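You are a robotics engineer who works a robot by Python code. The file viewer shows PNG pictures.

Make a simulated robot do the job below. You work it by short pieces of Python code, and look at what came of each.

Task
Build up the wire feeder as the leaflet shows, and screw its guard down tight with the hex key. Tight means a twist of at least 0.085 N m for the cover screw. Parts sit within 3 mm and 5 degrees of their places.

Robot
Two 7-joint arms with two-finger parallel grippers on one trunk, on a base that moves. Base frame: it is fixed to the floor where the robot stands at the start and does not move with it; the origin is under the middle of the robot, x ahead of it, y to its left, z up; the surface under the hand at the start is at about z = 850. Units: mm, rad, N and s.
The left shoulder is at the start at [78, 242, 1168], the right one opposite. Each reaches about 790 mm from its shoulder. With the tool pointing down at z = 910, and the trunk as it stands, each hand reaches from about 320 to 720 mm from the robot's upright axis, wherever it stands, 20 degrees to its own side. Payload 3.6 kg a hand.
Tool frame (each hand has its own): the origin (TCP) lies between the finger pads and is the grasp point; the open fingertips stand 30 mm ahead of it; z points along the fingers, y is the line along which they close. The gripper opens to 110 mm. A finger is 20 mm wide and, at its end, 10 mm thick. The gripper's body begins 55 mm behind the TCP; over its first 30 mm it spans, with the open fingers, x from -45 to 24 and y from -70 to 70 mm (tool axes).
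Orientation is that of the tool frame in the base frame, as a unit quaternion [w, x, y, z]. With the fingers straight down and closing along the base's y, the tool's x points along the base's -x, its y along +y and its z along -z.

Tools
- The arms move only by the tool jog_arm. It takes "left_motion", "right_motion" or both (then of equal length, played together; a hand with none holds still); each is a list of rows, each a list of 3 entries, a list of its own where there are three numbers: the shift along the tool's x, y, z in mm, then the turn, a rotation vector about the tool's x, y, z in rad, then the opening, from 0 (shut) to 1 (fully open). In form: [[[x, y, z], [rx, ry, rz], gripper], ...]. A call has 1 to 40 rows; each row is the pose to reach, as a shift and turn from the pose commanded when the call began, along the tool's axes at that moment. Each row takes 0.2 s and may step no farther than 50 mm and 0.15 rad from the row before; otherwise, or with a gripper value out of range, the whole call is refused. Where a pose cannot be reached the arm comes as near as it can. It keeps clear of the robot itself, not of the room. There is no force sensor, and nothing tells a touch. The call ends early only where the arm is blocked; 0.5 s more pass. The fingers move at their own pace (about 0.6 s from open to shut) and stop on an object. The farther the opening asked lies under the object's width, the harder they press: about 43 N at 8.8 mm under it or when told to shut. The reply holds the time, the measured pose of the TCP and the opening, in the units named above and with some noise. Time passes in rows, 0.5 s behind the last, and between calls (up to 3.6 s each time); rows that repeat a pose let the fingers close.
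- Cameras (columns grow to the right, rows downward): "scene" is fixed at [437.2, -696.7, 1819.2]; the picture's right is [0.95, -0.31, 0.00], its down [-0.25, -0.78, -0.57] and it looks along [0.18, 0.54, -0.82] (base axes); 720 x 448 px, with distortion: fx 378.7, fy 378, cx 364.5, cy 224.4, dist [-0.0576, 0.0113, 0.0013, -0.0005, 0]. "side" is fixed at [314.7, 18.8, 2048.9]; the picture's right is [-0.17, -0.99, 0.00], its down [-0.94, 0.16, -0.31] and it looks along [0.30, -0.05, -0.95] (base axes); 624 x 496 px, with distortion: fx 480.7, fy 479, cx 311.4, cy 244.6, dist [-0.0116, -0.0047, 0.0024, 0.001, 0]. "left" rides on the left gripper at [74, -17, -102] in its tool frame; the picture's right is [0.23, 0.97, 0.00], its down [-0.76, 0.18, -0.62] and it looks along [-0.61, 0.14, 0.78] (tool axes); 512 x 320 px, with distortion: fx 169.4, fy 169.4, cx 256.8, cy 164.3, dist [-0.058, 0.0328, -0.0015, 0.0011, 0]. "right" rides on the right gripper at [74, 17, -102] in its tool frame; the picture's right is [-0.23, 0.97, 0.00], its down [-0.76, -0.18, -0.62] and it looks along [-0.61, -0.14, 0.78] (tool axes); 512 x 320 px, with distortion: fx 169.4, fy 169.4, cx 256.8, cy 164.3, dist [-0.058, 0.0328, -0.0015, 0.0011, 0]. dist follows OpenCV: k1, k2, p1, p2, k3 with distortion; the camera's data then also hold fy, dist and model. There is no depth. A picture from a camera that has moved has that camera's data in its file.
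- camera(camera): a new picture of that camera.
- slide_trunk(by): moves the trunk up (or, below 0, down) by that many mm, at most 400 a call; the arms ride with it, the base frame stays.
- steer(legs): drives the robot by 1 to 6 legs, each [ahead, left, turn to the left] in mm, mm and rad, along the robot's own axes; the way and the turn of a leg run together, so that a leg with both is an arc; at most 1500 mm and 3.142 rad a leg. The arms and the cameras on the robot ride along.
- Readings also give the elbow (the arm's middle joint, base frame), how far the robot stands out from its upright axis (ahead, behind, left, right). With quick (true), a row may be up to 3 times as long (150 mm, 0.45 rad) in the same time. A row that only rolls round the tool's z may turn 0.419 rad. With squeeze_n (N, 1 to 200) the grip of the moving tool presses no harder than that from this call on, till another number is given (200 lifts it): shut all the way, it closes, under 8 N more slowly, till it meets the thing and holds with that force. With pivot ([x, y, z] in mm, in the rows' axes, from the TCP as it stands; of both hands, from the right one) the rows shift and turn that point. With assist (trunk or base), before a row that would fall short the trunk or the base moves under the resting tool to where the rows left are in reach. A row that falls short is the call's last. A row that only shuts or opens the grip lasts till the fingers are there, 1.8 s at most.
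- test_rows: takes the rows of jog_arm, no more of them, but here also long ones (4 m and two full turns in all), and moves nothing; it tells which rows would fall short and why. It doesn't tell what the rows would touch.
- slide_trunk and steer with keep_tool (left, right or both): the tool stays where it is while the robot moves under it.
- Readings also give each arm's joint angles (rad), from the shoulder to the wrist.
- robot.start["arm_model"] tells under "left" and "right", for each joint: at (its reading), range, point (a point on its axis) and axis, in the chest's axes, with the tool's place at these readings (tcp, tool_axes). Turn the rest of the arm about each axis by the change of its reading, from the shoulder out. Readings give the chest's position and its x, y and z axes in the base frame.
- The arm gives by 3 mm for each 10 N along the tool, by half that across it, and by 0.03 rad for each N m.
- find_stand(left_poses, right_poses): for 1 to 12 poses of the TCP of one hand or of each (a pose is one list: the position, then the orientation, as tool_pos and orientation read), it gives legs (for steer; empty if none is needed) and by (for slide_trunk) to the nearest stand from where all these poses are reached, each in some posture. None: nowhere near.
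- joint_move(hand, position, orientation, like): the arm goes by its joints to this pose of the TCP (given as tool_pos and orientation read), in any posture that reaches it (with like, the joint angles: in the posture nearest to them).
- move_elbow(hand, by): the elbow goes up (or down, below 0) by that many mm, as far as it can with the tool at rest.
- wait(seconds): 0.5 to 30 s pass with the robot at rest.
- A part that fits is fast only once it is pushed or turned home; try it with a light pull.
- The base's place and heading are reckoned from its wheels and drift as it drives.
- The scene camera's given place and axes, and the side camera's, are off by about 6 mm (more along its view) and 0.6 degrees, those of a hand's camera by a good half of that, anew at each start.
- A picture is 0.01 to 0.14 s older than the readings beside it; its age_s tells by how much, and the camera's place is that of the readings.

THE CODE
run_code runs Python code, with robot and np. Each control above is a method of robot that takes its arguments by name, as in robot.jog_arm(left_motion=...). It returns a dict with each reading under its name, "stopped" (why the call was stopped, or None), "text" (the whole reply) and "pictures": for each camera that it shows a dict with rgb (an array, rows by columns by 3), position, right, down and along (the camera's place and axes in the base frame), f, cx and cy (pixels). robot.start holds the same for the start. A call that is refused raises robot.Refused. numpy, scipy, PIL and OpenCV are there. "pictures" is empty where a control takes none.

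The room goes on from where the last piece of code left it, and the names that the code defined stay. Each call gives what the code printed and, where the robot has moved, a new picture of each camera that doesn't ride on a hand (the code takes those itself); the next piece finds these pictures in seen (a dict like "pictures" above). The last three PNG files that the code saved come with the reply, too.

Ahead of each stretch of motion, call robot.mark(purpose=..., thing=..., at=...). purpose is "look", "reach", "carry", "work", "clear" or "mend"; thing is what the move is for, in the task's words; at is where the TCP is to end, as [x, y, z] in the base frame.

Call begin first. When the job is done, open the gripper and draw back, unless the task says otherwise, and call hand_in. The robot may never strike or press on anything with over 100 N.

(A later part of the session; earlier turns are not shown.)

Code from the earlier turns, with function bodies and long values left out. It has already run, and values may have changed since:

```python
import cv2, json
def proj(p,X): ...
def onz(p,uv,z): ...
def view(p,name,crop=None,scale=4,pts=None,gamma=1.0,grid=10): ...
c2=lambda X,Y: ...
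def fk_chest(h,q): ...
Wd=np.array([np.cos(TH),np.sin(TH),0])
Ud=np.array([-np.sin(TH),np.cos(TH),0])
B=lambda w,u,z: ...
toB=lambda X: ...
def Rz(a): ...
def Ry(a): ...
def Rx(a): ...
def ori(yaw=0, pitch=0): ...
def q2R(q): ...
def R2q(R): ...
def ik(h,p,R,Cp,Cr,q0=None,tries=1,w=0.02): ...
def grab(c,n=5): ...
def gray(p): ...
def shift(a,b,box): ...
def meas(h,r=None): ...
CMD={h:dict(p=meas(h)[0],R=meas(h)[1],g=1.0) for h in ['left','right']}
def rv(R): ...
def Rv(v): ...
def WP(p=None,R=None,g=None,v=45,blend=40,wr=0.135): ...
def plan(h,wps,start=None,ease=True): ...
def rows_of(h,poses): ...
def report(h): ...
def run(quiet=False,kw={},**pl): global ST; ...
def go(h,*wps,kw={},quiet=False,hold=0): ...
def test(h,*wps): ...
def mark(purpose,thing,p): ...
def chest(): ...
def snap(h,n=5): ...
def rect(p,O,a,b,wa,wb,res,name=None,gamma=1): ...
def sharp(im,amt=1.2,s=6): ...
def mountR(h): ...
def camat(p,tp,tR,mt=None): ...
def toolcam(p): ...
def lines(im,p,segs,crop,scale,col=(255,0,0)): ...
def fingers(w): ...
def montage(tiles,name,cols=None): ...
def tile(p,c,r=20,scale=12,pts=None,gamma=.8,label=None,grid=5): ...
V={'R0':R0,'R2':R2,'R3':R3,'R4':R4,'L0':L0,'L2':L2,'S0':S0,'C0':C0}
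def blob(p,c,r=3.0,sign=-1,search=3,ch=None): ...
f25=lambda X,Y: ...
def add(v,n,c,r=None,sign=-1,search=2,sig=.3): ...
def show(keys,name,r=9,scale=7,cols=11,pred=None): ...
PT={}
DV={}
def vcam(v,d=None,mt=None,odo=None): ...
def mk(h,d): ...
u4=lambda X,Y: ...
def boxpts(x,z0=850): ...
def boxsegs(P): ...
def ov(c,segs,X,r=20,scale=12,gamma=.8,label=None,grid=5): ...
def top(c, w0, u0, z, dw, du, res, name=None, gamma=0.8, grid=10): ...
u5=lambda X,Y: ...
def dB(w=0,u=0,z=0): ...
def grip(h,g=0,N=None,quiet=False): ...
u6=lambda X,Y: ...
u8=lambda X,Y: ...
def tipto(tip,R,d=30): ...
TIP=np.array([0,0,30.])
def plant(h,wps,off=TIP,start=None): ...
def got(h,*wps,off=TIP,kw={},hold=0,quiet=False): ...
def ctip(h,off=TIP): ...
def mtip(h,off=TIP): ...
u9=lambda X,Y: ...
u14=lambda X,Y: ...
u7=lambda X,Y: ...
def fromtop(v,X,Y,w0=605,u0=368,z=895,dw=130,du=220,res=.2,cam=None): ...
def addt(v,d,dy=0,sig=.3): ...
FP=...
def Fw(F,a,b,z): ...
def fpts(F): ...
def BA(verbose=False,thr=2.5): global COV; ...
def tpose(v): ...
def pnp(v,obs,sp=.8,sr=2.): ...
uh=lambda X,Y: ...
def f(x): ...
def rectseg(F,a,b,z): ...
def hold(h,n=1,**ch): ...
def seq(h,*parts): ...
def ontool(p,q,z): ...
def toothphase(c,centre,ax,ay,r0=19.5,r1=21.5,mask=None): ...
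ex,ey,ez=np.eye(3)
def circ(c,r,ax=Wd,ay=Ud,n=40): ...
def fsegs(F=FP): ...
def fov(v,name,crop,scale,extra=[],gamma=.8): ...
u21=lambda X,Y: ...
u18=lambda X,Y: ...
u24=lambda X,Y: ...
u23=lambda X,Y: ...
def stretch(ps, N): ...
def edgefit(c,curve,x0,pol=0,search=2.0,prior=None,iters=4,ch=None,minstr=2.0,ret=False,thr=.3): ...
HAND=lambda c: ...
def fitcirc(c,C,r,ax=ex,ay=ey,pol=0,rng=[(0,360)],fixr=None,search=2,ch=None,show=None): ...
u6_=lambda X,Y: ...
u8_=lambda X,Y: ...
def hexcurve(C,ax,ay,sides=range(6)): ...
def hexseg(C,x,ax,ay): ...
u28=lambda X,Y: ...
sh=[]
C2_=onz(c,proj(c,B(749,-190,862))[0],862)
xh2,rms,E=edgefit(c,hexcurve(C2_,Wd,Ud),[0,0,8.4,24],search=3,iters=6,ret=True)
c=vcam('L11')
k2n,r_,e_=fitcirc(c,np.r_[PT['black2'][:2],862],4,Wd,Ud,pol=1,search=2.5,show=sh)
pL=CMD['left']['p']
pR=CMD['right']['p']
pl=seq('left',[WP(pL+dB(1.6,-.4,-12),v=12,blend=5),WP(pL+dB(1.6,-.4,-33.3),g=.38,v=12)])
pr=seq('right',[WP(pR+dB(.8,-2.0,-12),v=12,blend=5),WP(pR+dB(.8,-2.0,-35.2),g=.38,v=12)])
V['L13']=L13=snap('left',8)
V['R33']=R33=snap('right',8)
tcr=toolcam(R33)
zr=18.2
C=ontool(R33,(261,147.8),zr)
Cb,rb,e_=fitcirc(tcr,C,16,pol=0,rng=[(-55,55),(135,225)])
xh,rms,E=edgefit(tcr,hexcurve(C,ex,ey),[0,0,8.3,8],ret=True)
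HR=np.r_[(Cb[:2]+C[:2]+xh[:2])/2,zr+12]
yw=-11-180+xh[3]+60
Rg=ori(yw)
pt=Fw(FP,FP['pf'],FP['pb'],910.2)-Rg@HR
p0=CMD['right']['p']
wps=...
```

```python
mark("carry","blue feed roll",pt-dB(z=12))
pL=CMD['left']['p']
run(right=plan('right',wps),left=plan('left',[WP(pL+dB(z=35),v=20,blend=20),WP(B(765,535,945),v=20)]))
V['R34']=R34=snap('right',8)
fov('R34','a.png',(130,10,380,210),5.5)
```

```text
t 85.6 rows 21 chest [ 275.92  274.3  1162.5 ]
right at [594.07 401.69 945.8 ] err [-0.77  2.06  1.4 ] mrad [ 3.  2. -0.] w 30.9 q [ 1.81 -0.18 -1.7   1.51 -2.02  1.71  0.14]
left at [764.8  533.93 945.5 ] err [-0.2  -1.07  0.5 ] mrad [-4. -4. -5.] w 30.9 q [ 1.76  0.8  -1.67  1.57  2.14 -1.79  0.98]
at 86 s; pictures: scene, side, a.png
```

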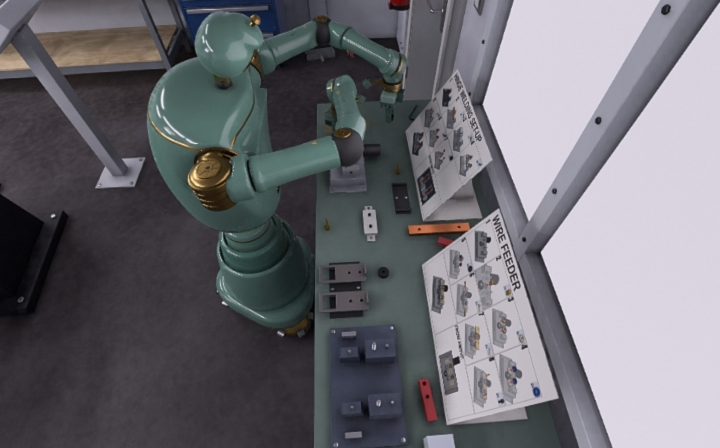

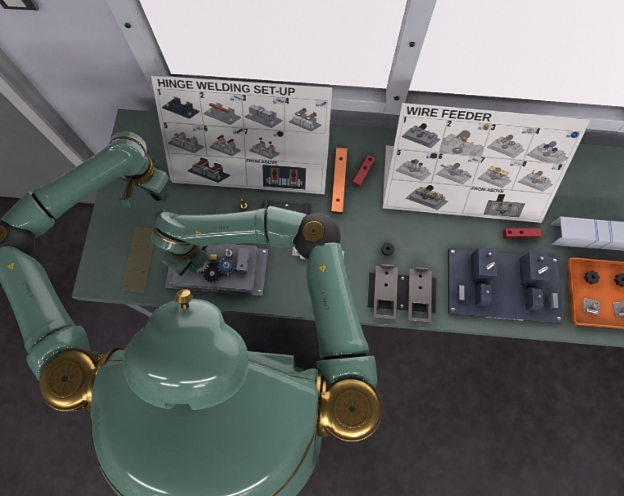

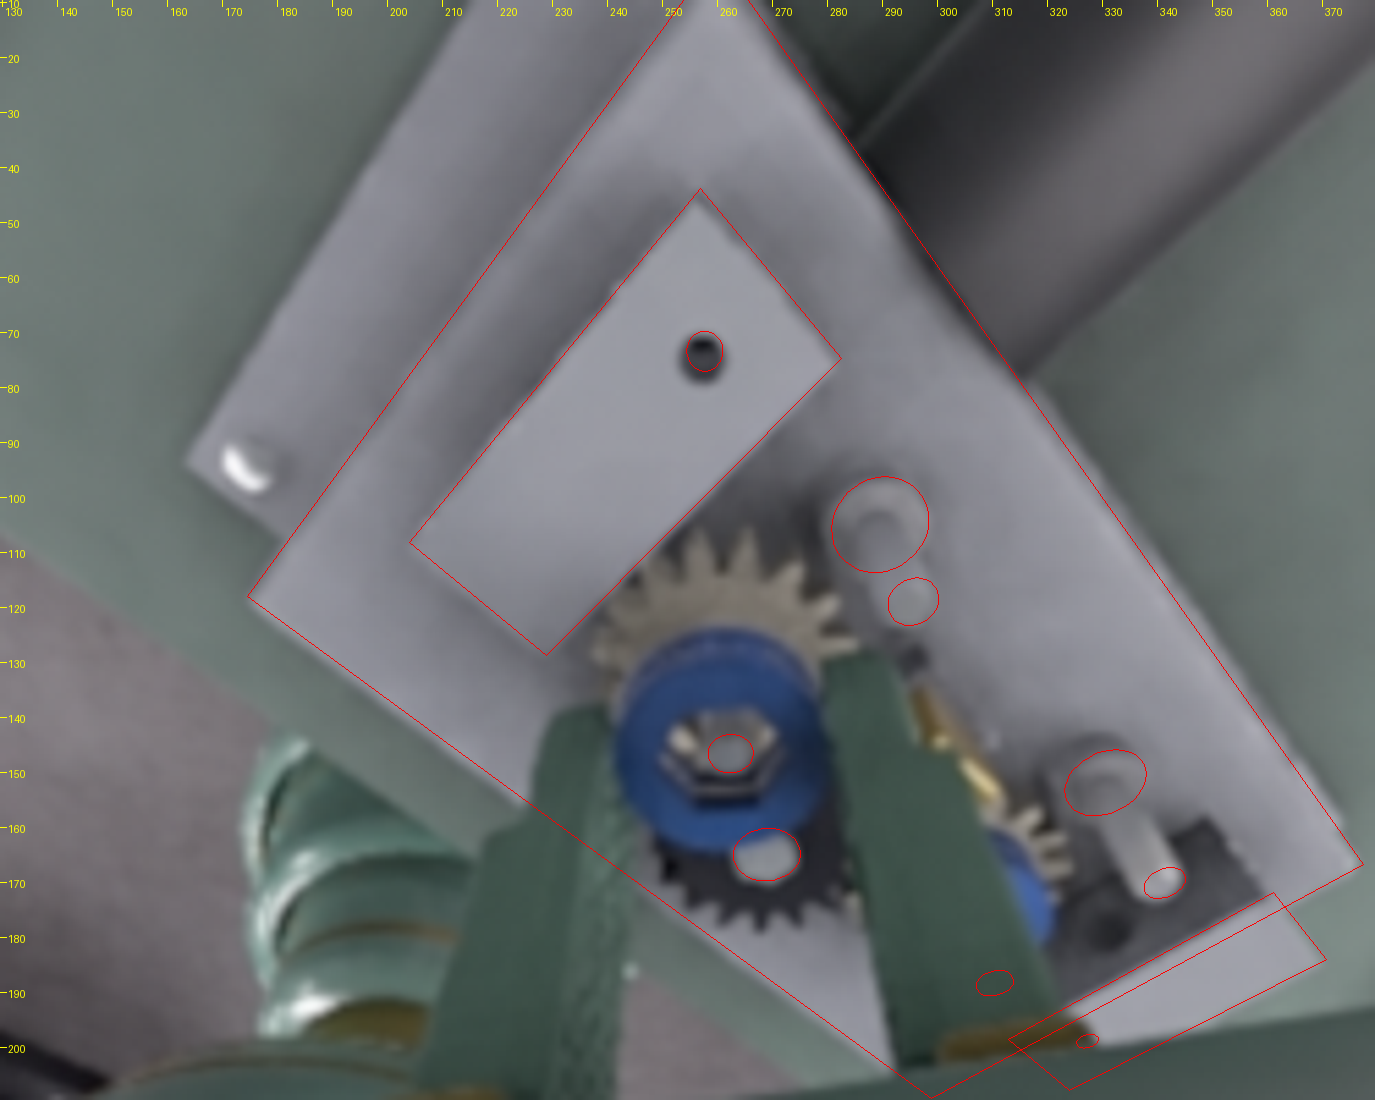

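```python
def handmask(p,held=None,grow=3):
    tc=toolcam(p); m=np.zeros(p['rgb'].shape[:2],np.uint8); w=p['width']/2
    def hull(P): cv2.fillConvexPoly(m,cv2.convexHull(np.round(proj(tc,np.array(P,float))).astype(np.int32)),1)
    for s_ in(1,-1):
        hull([(x,s_*(w+y),z) for x in(-10,10) for y in(0,12) for z in(-2,30)]); hull([(x,s_*(w+y),z) for x in(-10,10) for y in(0,19) for z in(-55,2)])
    if p['cam']=='right': poly=[(0,290),(98,278),(130,226),(413,187),(476,245),(512,265),(512,320),(0,320)]
    else: poly=[(0,305),(84,216),(124,170),(385,210),(415,253),(470,320),(0,320)]
    cv2.fillPoly(m,[np.array(poly,np.int32)],1)
    if held is not None: hull(held)
    return cv2.dilate(m,np.ones((2*grow+1,2*grow+1),np.uint8))>0
def cyl(c,r,h0,h1): return np.r_[circ(np.r_[c[:2],h0],r,ex,ey,16),circ(np.r_[c[:2],h1],r,ex,ey,16)]
def lineS(a,b,step=2.5,m=2.): L=np.linalg.norm(b-a); t=(b-a)/L; s_=np.arange(m,L-m+.01,step); return a+s_[:,None]*t,np.tile(t,(len(s_),1))
def circS(c,r,n=16,ax=Wd,ay=Ud): a=np.arange(n)*2*np.pi/n; return c+r*(np.cos(a)[:,None]*ax+np.sin(a)[:,None]*ay),-np.sin(a)[:,None]*ax+np.cos(a)[:,None]*ay
def feeder_edges(pins='pLf pRf pLr pRr',blocks='LR',holes='LR',cap=True):
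    S=[]
    for s_ in blocks:
        k=[PT['b'+s_+k] for k in['if','ir','or','of','if']]; S+=[lineS(a,b) for a,b in zip(k[:-1],k[1:])]
    for s_ in holes: S.append(circS(PT['hole'+s_],2.55))
    for n in pins.split(): S.append(circS(PT[n],3.3))
    if cap:
        cur=hexcurve(PT['cap'],Wd,Ud)([0,0,6.2,30]); S.append((cur[0][::2],cur[1][::2]))
    return S
def autopose(v,S=None,held=None,name=None,sp=.8,sr=2.,search=2.5,scale=5):
    p=V[v]; S=S or feeder_edges(); P=np.concatenate([s_[0] for s_ in S]); T=np.concatenate([s_[1] for s_ in S])
    d=DV.get(v,np.zeros(6)).copy(); m=handmask(p,held)
    for rep in range(2):
        c=vcam(v,d); q=np.round(proj(c,P)).astype(int); ok=(q[:,0]>4)&(q[:,0]<507)&(q[:,1]>4)&(q[:,1]<315)&((P-c['position'])@c['along']>20); ok[ok]=~m[q[ok,1],q[ok,0]]
        Pk,Tk=P[ok],T[ok]; t0=p['tp']+d[:3]
        def cur(x): Rr=Rv(-x[3:]/1000); return (Pk-t0-x[:3])@Rr.T+t0,Tk
        x,rms,E=edgefit(c,cur,np.zeros(6),0,search if rep==0 else 1.3,prior=lambda x:np.r_[(d[:3]+x[:3])/sp,(d[3:]+x[3:])/sr]*.4,ret=True,iters=3,minstr=2.5)
        d=d+x
    DV[v]=d; print(v,'corr',toB(d[:3]),toB(d[3:]),'n',len(E),'rms %.2f'%rms)
    if name:
        lo=np.clip(np.minimum(E.min(0)-12,(225,110)),0,None); hi=np.minimum(np.maximum(E.max(0)+12,(290,170)),(512,320)); cr=(int(lo[0]),int(lo[1]),int(hi[0]),int(hi[1])); sc=min(8,1300/(cr[2]-cr[0]))
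        lines(view(p,None,cr,sc,E,.8),vcam(v),fsegs(),cr,sc,(0,255,0)).save(name)
    return tpose(v)
for v in ['R28','L6','R21','R15']:
    old=DV[v].copy(); DV[v]=np.zeros(6); p_,R_=autopose(v,held=cyl([0,0],23 if v!='R15' else 10,18,40)); a=p_+R_@[0,0,35]; DV[v]=old; p_,R_=tpose(v); print('   vs BA at the tip',toB(a-(p_+R_@[0,0,35])))
p,R=autopose('R34',held=cyl(HR,17,18,31),name='a.png')
tcr=toolcam(R34); xh_=edgefit(tcr,hexcurve(C,ex,ey,[2,3,4,1]),xh); print(C+np.r_[xh_[:2],0],xh_,fitcirc(tcr,C,15.8,pol=0,rng=[(-55,55),(135,225)])[0],HR)
d=toB(Fw(FP,FP['pf'],FP['pb'],910.2)-(p+R@HR)); print('d',d)
```

```text
R28 corr [ 0.36  0.   -0.88] [ 0.73 -0.61  2.78] n 91 rms 0.60
   vs BA at the tip [ 0.02 -0.12 -0.7 ]
L6 corr [-0.86 -0.38 -0.45] [-0.06  0.26  0.19] n 137 rms 0.31
   vs BA at the tip [-0.28  0.05  0.05]
R21 corr [ 0.34 -1.16 -0.32] [-0.22  0.12 -0.74] n 145 rms 0.31
   vs BA at the tip [-0.05 -0.12 -0.25]
R15 corr [-0.35  0.18 -0.83] [ 0.3  -0.29  0.05] n 120 rms 0.23
   vs BA at the tip [-0.   -0.01 -0.2 ]
R34 corr [0.86 0.3  0.06] [-0.16  0.19 -0.36] n 134 rms 0.27
[ 1.89  0.56 18.2 ] [-0.71  0.52  8.08 13.23] [ 2.36 -0.03 18.2 ] [ 2.18 -0.16 30.2 ]
d [-0.01 -1.26 -5.46]
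at 86 s; pictures: a.png
```

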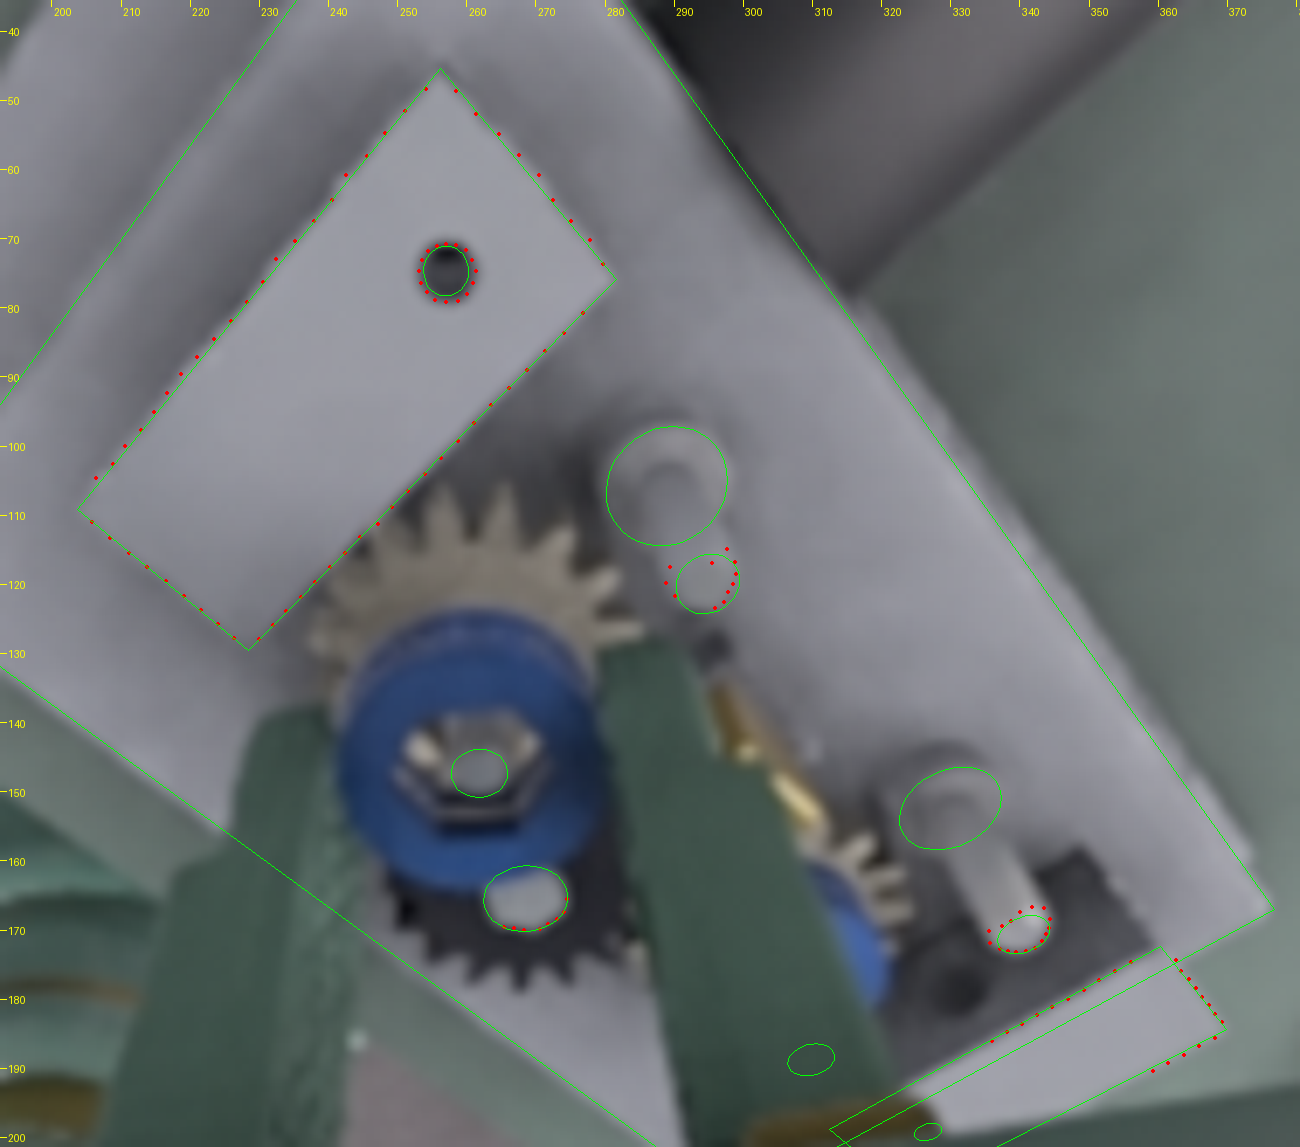

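```python
p0=CMD['right']['p']
go('right',WP(p0+dB(d[0],d[1],d[2]+2),v=4,blend=0),WP(p0+dB(d[0],d[1],d[2]-5.5),v=3))
p,R=meas('right')
if p[2]-CMD['right']['p'][2]<2.5:
    go('right',WP(CMD['right']['p']+dB(z=-8.7),v=4))
V['R35']=R35=snap('right',6); view(R35,'a.png',(200,70,330,190),8,gamma=.7)
```

```text
t 86.9 rows 5 chest [ 276.02  274.74 1162.4 ]
right at [595.58 400.22 933.4 ] err [ 0.76  1.85 -0.04] mrad [6. 2. 2.] w 30.9 q [ 1.78 -0.18 -1.72  1.51 -2.03  1.69  0.15]
t 87.8 rows 4 chest [ 276.47  272.17 1162.3 ]
right at [596.47 400.76 928.4 ] err [1.65 2.39 3.66] mrad [ 4.  1. -0.] w 30.7 q [ 1.77 -0.18 -1.73  1.51 -2.04  1.68  0.15]
at 88 s; pictures: scene, side, a.png
```

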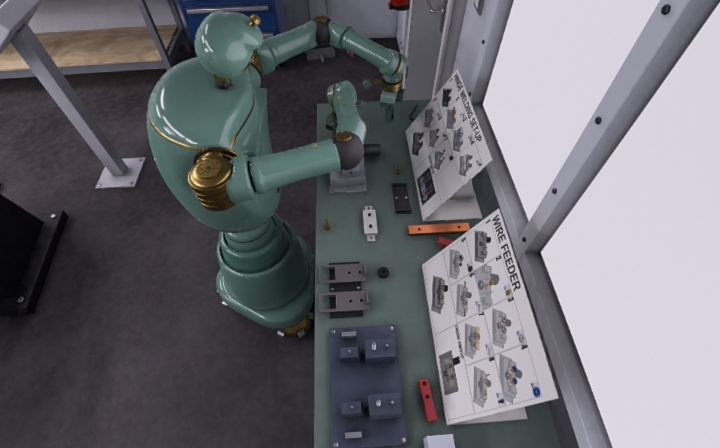

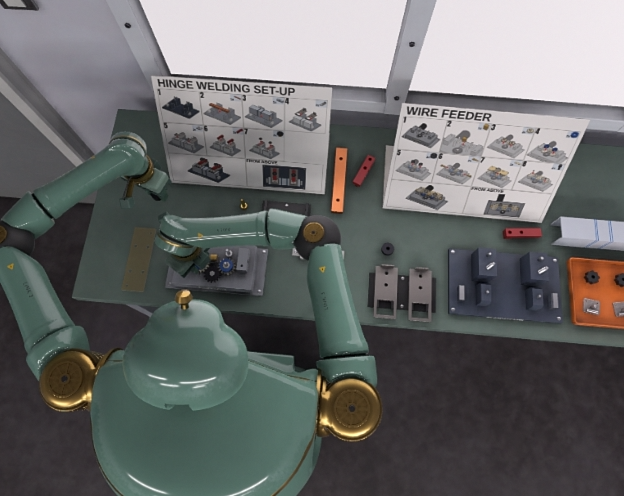

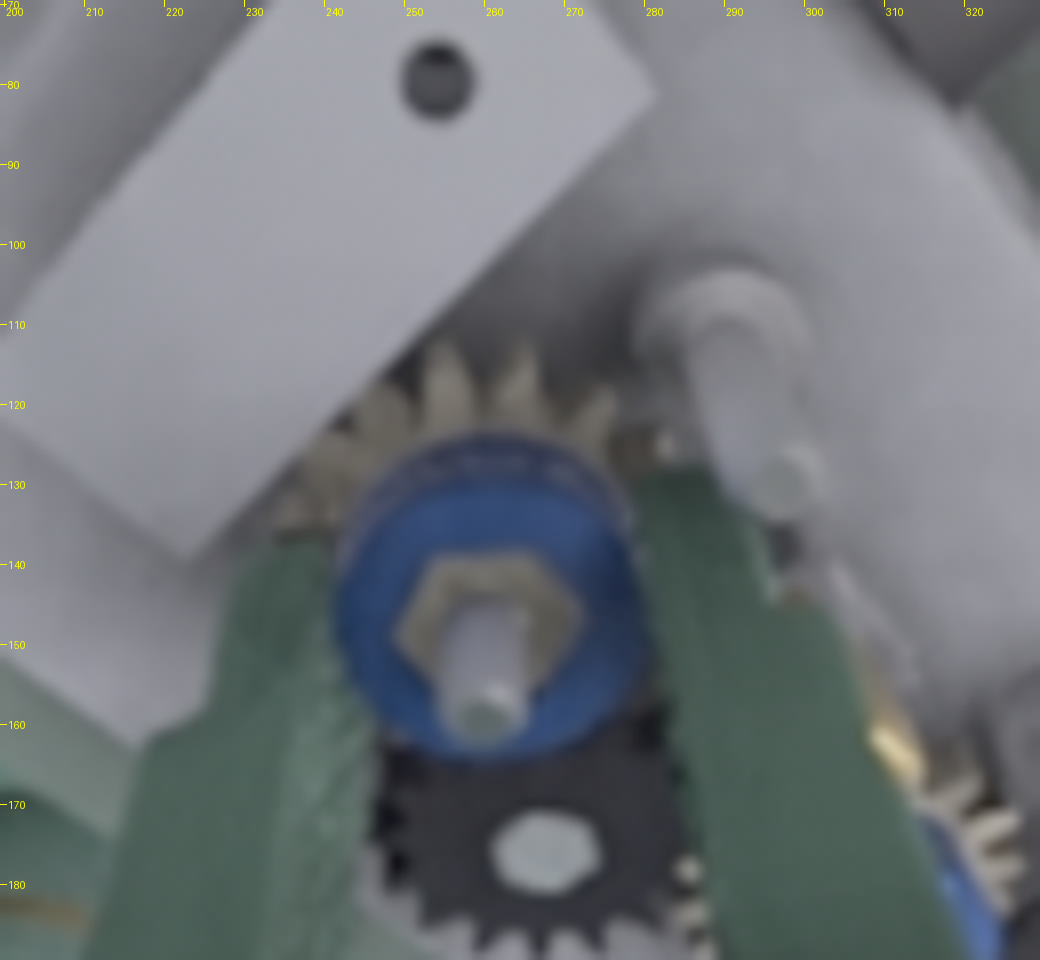

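```python
sh=[]
tcl=toolcam(L13); zk=18.0
K2,r_,e_=fitcirc(tcl,ontool(L13,(255.6,143),zk),4.2,pol=1,show=sh); print(K2,r_)
print('top',fitcirc(tcl,K2,15.8,pol=0,rng=[(-50,50),(130,230)],show=sh))
for h_ in (10,12): print(h_,fitcirc(tcl,K2+[0,0,h_],15.8,pol=1,rng=[(-40,40)],fixr=10,search=1.5)[0])
tcr=toolcam(R33); print('blue',fitcirc(tcr,np.r_[HR[:2],30.2],15.8,pol=0,rng=[(-40,40)],fixr=10,search=1.5)[0])
HK=K2+[0,0,12]
p0=CMD['right']['p']
mark("clear","blue feed roll",p0+dB(z=55))
run(right=seq('right',[WP(p0+dB(0.6,.3,2.8),v=7)],('g',0.335,2),[WP(p0+dB(.6,.3,55),v=25)]))
V['R36']=R36=snap('right',6)
Rg=ori(-55); pt=PT['pLr']-Rg@HK
mark("carry","black pressure roll",pt-dB(z=14))
pr=plan('right',[WP(B(610,330,1000),blend=40),WP(B(682,-45,970),ori(-105),0.42,blend=50),WP(B(688.8,-65.5,915),v=30)])
pl=hold('left',3)+plan('left',[WP(B(720,500,985),v=30,blend=30),WP(pt+dB(8,8,28),Rg,v=30,blend=15),WP(pt+dB(0,0,5),v=10)])
run(left=pl,right=pr)
V['L14']=L14=snap('left',8); V['R37']=R37=snap('right',8)
p,R=autopose('L14',held=cyl(HK,17,17,31),name='a.png')
K2b=fitcirc(toolcam(L14),K2,4.2,pol=1,show=sh)[0]; print(K2b)
print('d',toB(PT['pLr']-(p+R@(K2b+[0,0,12]))))
montage(sh,'b.png',3); fov('R36','c.png',(130,10,380,210),5)
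```

```text
[ 0.7  -0.37 18.  ] 4.350487567566411
top (array([ 1.01,  0.43, 18.  ]), np.float64(15.79933520334478), np.float64(0.39840936342553646))
10 [ 1.07 -0.42 28.  ]
12 [ 0.23 -0.17 30.  ]
blue [ 1.84 -0.14 30.2 ]
t 89.6 rows 7 chest [ 277.06  271.91 1162.2 ]
right at [595.96 400.73 981.7 ] err [0.54 2.06 1.96] mrad [ 3. -0.  2.] w 36.4 q [ 1.88 -0.17 -1.66  1.52 -1.97  1.76  0.11]
t 92.7 rows 13 chest [ 278.67  273.25 1158.9 ]
left at [628.66 403.71 961.3 ] err [-1.03  1.26  1.32] mrad [-4. -0. -1.] w 30.9 q [ 1.8   0.67 -1.65  2.11  2.16 -1.82  1.05]
right at [690.39 -65.16 914.7 ] err [ 1.59  0.34 -0.3 ] mrad [ 3. -0. -4.] w 45.3 q [ 1.92  1.08 -1.96  1.84 -2.02  1.58 -1.03]
L14 corr [-0.05 -0.51  0.63] [-0.55  0.77  0.13] n 168 rms 0.23
[ 0.46 -0.13 18.  ]
d [ 0.75 -0.54 -6.94]
at 93 s; pictures: scene, side, a.png, b.png, c.png
```

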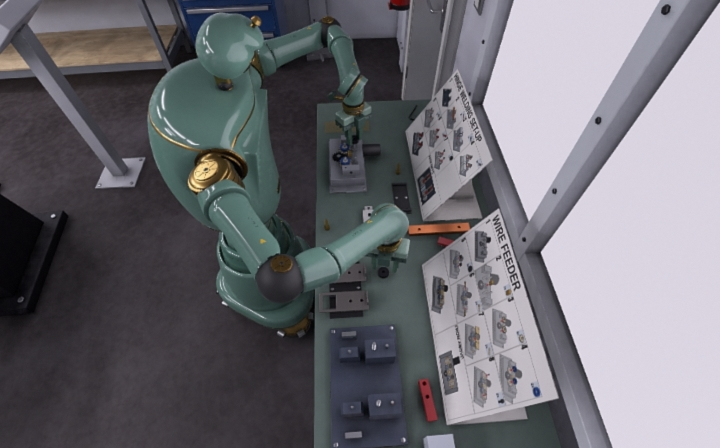

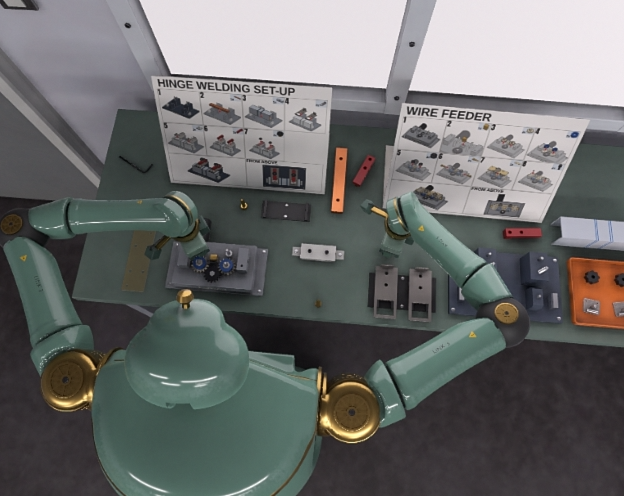

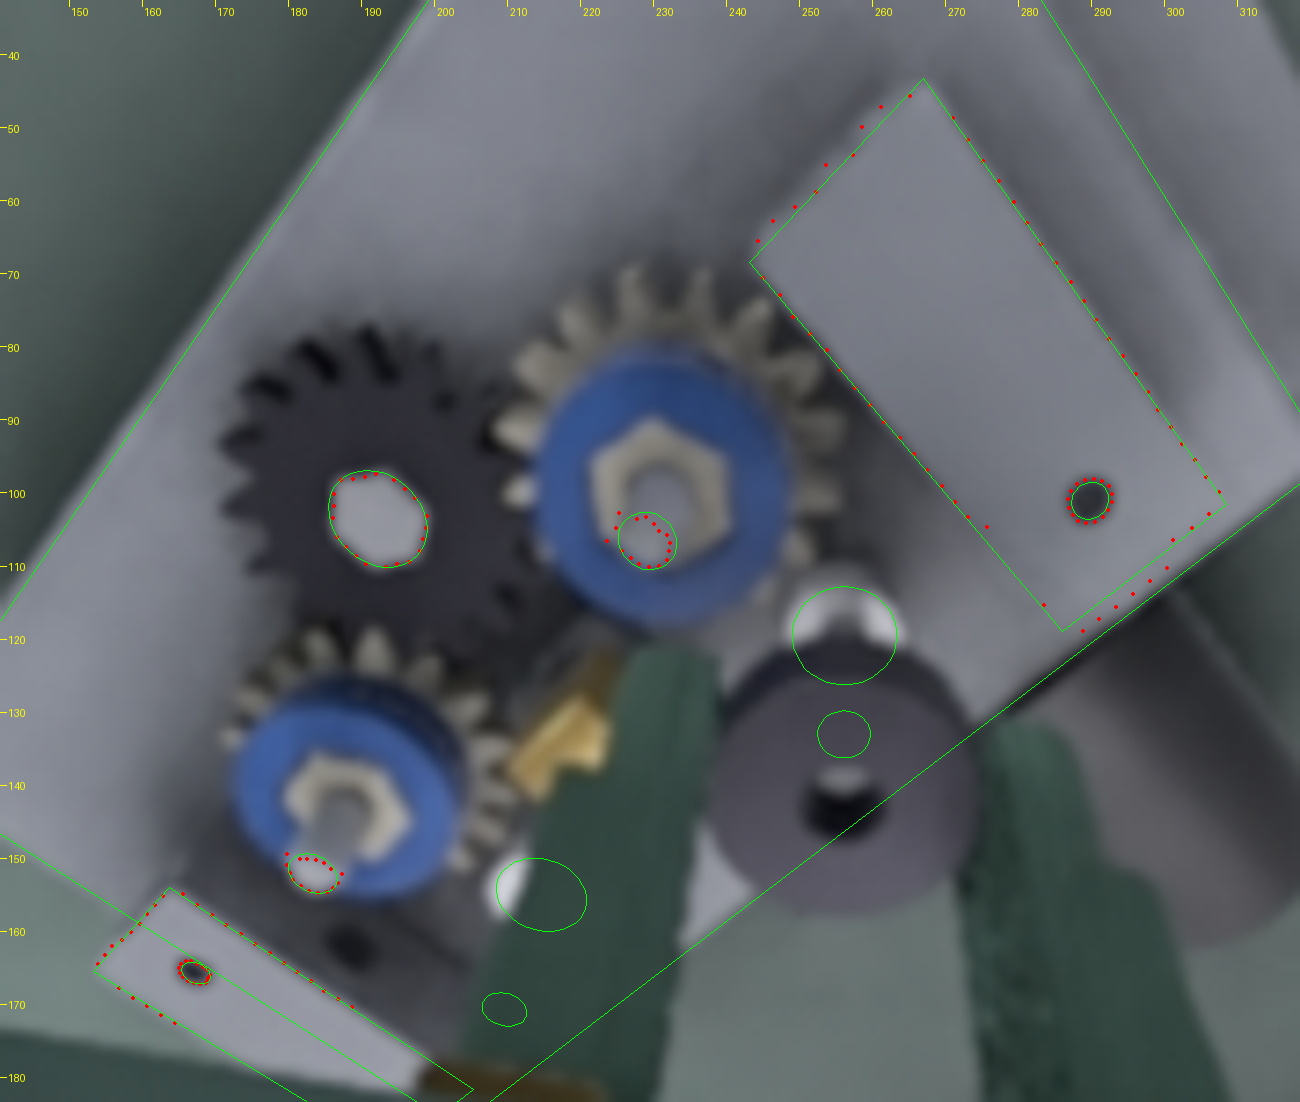

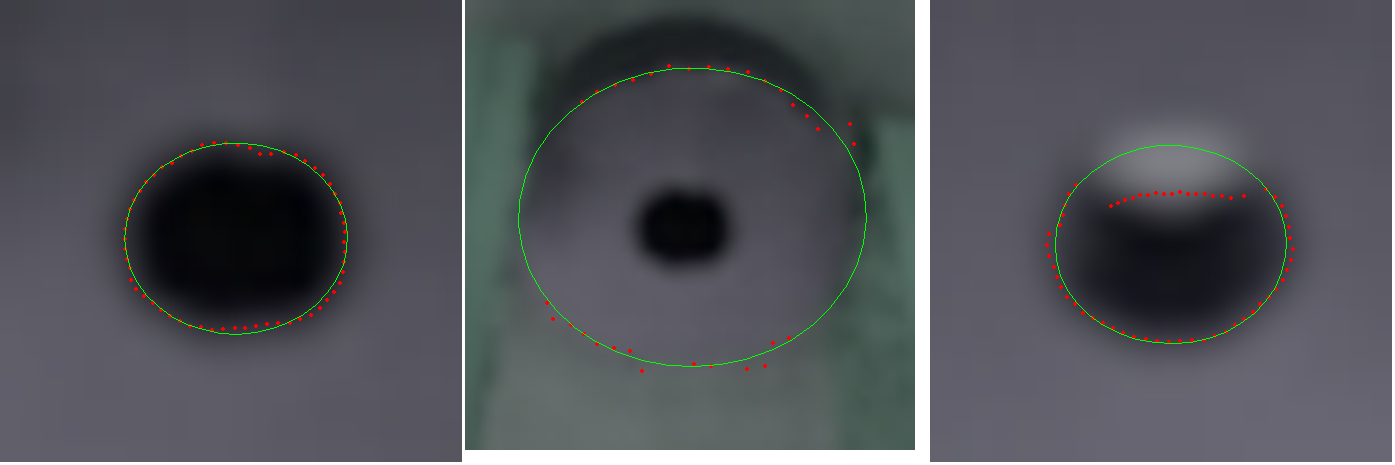

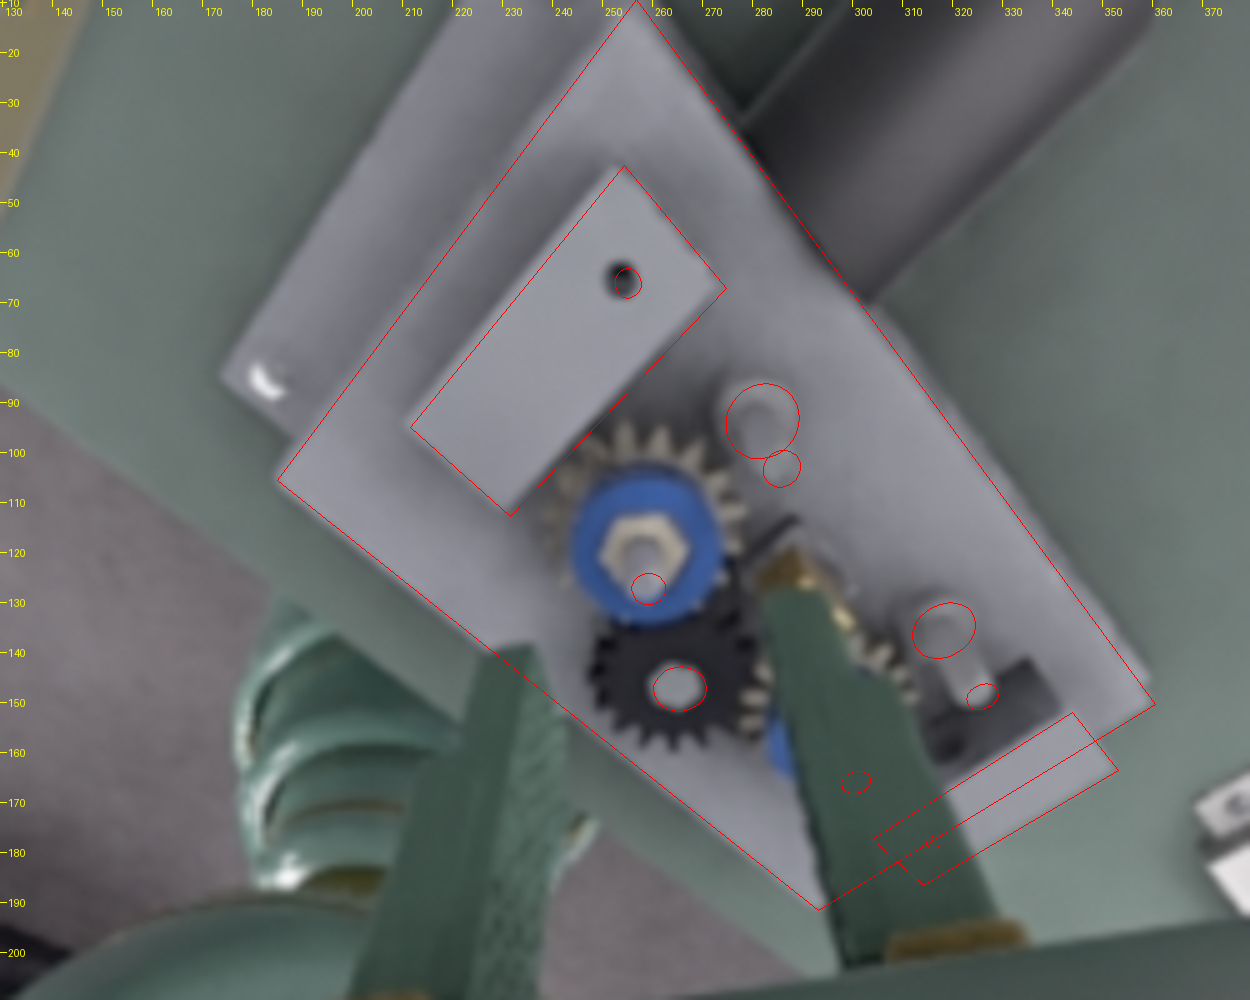

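```python
p0=CMD['left']['p']
go('left',WP(p0+dB(.9,-.55,-4.5),v=4,blend=0),WP(p0+dB(.9,-.55,-13),v=3))
p,R=meas('left')
if p[2]-CMD['left']['p'][2]<2.8:
    go('left',WP(CMD['left']['p']+dB(z=-7),v=4))
V['L15']=L15=snap('left',6); view(L15,'a.png',(190,70,320,190),8,gamma=.7)
```

```text
t 93.9 rows 5 chest [ 277.05  273.14 1159.1 ]
left at [629.2  403.23 950.3 ] err [-1.4   1.33  3.32] mrad [-4.  1. -1.] w 30.9 q [ 1.77  0.67 -1.66  2.1   2.12 -1.8   1.03]
at 94 s; pictures: scene, side, a.png
```

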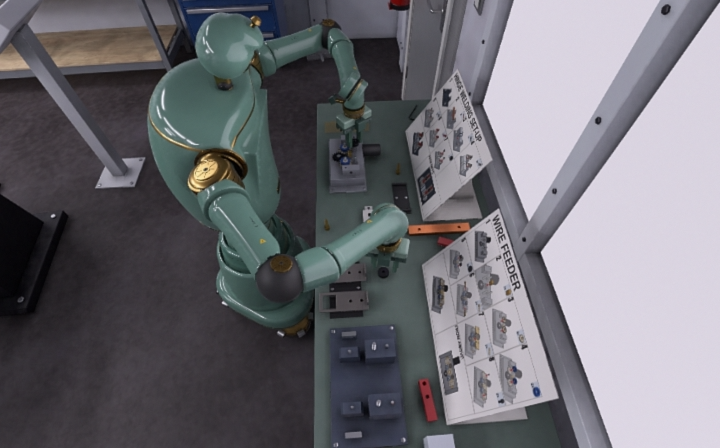

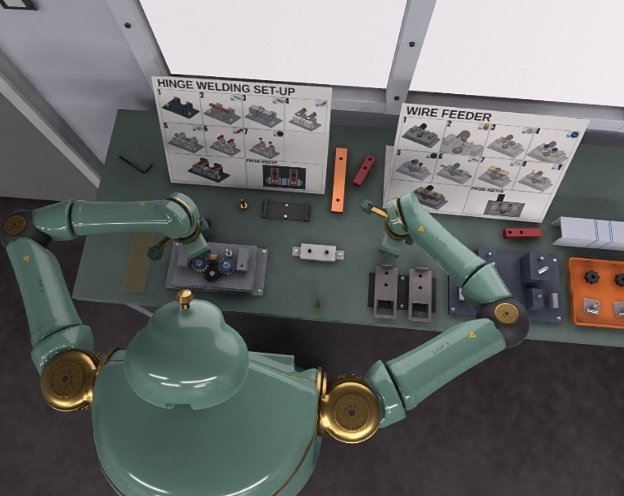

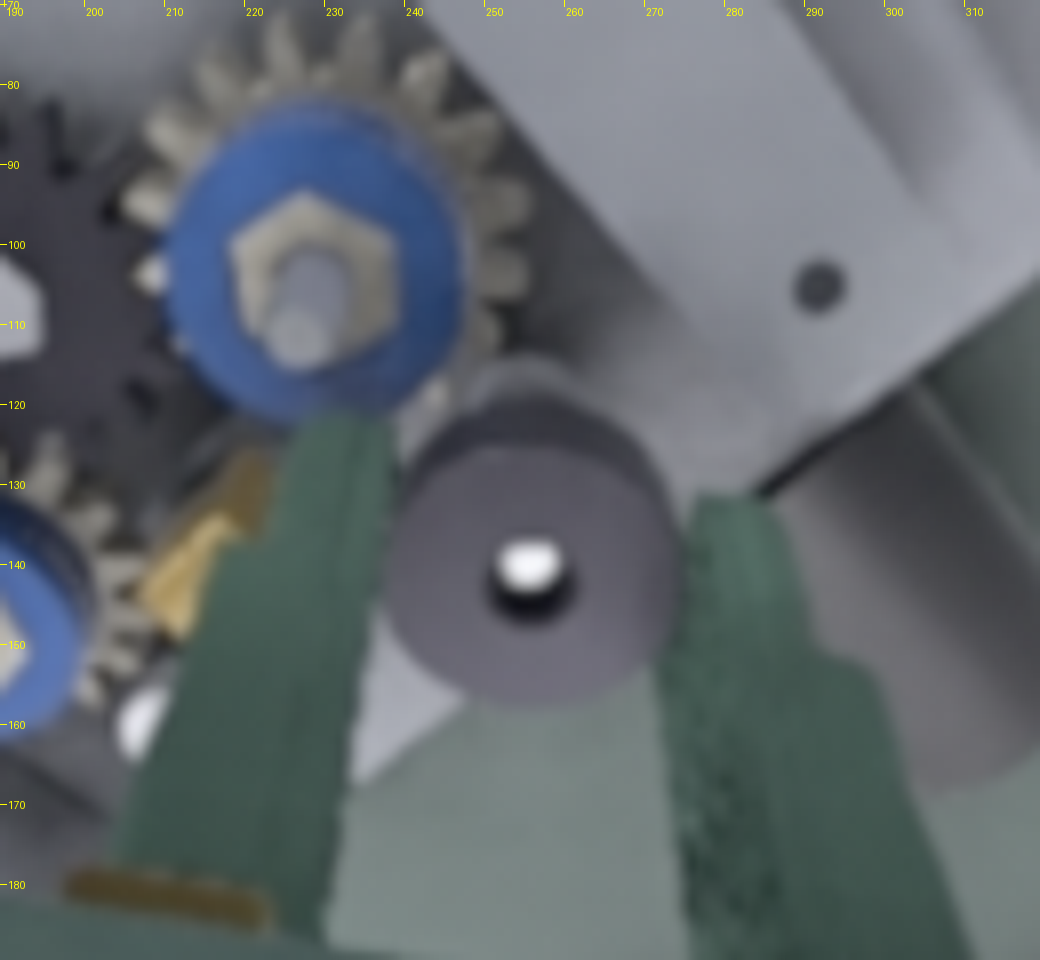

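```python
go('left',WP(CMD['left']['p']+dB(-.2,0,-7.5),v=4))
V['L16']=L16=snap('left',6); view(L16,'a.png',(190,70,320,190),6,gamma=.7)
p,R=autopose('L16',held=cyl(HK,17,17,31)); print(toB(p+R@TIP))
```

```text
t 94.9 rows 3 chest [ 277.58  273.07 1159.  ]
left at [628.56 403.69 941.4 ] err [-1.83  1.78  1.92] mrad [-4.  1. -1.] w 30.9 q [ 1.75  0.67 -1.67  2.1   2.09 -1.79  1.03]
L16 corr [ 0.59 -0.76 -0.53] [-0.64 -0.35 -0.65] n 122 rms 0.44
[629.12 402.79 910.87]
at 95 s; pictures: scene, side, a.png
```

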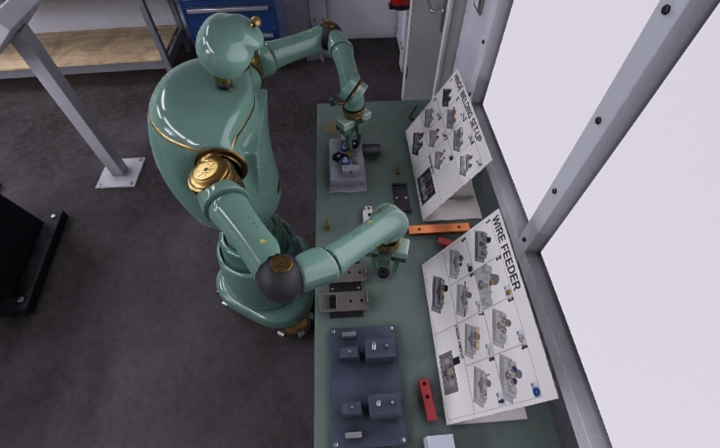

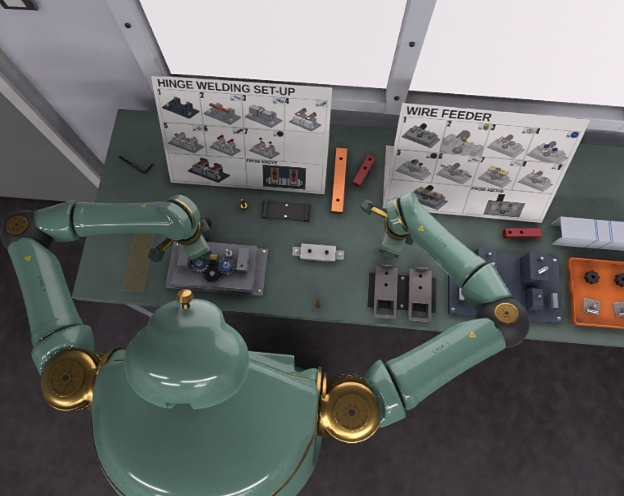

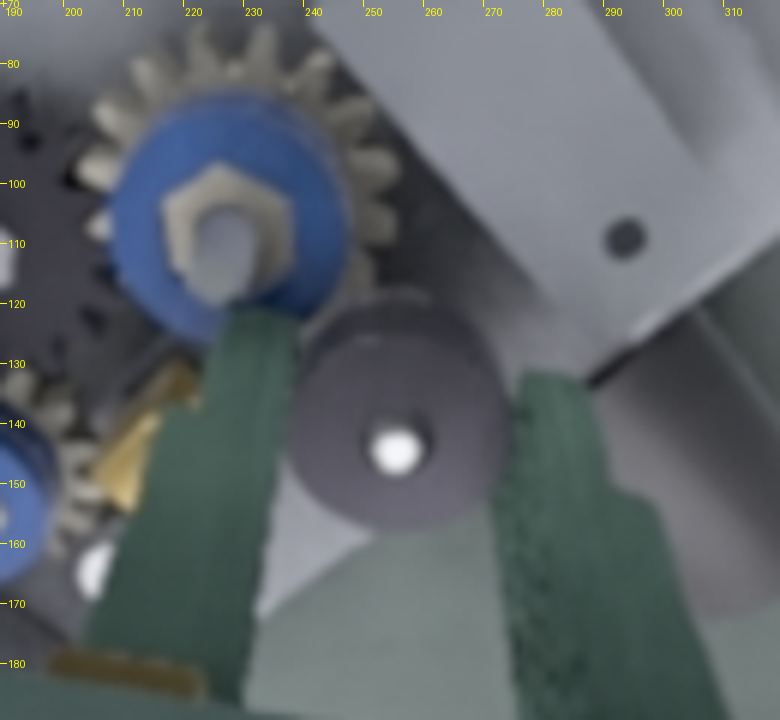

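```python
sh=[]
c=vcam('R37'); k1n,r_,e_=fitcirc(c,np.r_[PT['black1'][:2],861.3],4.2,Wd,Ud,pol=1,search=3,show=sh); print(toB(k1n),r_,e_)
dk=k1n-R37['tp']; dk[2]=0; print(toB(dk))
mark("clear","black pressure roll",CMD['left']['p']+dB(z=45))
pR=CMD['right']['p']; p0=CMD['left']['p']
pl=seq('left',('g',0.335,3),[WP(p0+dB(z=45),v=25)])
pr=seq('right',[WP(pR+dk+dB(z=-12),v=12,blend=5),WP(pR+dk+dB(z=-34.6),g=.38,v=12)])
run(left=pl,right=pr)
V['L17']=L17=snap('left',8); V['R38']=R38=snap('right',6)
p,R=autopose('L17',name='a.png')
for z in (908,910,912): print(z,[toB(x) if i==0 else x for i,x in enumerate(fitcirc(vcam('L17'),np.r_[PT['pLr'][:2],z],15.8,Wd,Ud,rng=[(-100,140)]))],toB(PT['pLr']))
sh.append(top(vcam('L17'),615,400,910,80,80,.15)); sh.append(tile(R38,(260,140),35,7)); montage(sh,'b.png',3)
```

```text
[688.58 -63.99 861.3 ] 4.180274053966697 0.21911632029023695
[-1.81  1.18  0.  ]
t 97.2 rows 6 chest [ 276.33  272.34 1162.  ]
left at [629.3  402.02 985.7 ] err [-1.09  0.12  1.22] mrad [-4.  1. -1.] w 36.8 q [ 1.86  0.67 -1.65  2.1   2.23 -1.84  1.05]
right at [687.39 -63.56 880.2 ] err [ 0.4   0.76 -0.2 ] mrad [ 3. -0. -4.] w 42.6 q [ 1.85  1.06 -1.99  1.83 -2.03  1.47 -0.98]
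L17 corr [ 0.26 -0.39 -0.55] [-0.52 -0.26 -0.37] n 194 rms 0.21
908 [array([628.97, 402.64, 908.  ]), np.float64(15.897186441610376), np.float64(0.17203844268704932)] [628.99 402.82 924.98]
910 [array([628.35, 403.18, 910.  ]), np.float64(15.723842410760948), np.float64(0.1745409375030738)] [628.99 402.82 924.98]
912 [array([627.74, 403.74, 912.  ]), np.float64(15.553241707350237), np.float64(0.17178266991407234)] [628.99 402.82 924.98]
at 97 s; pictures: scene, side, a.png, b.png
```

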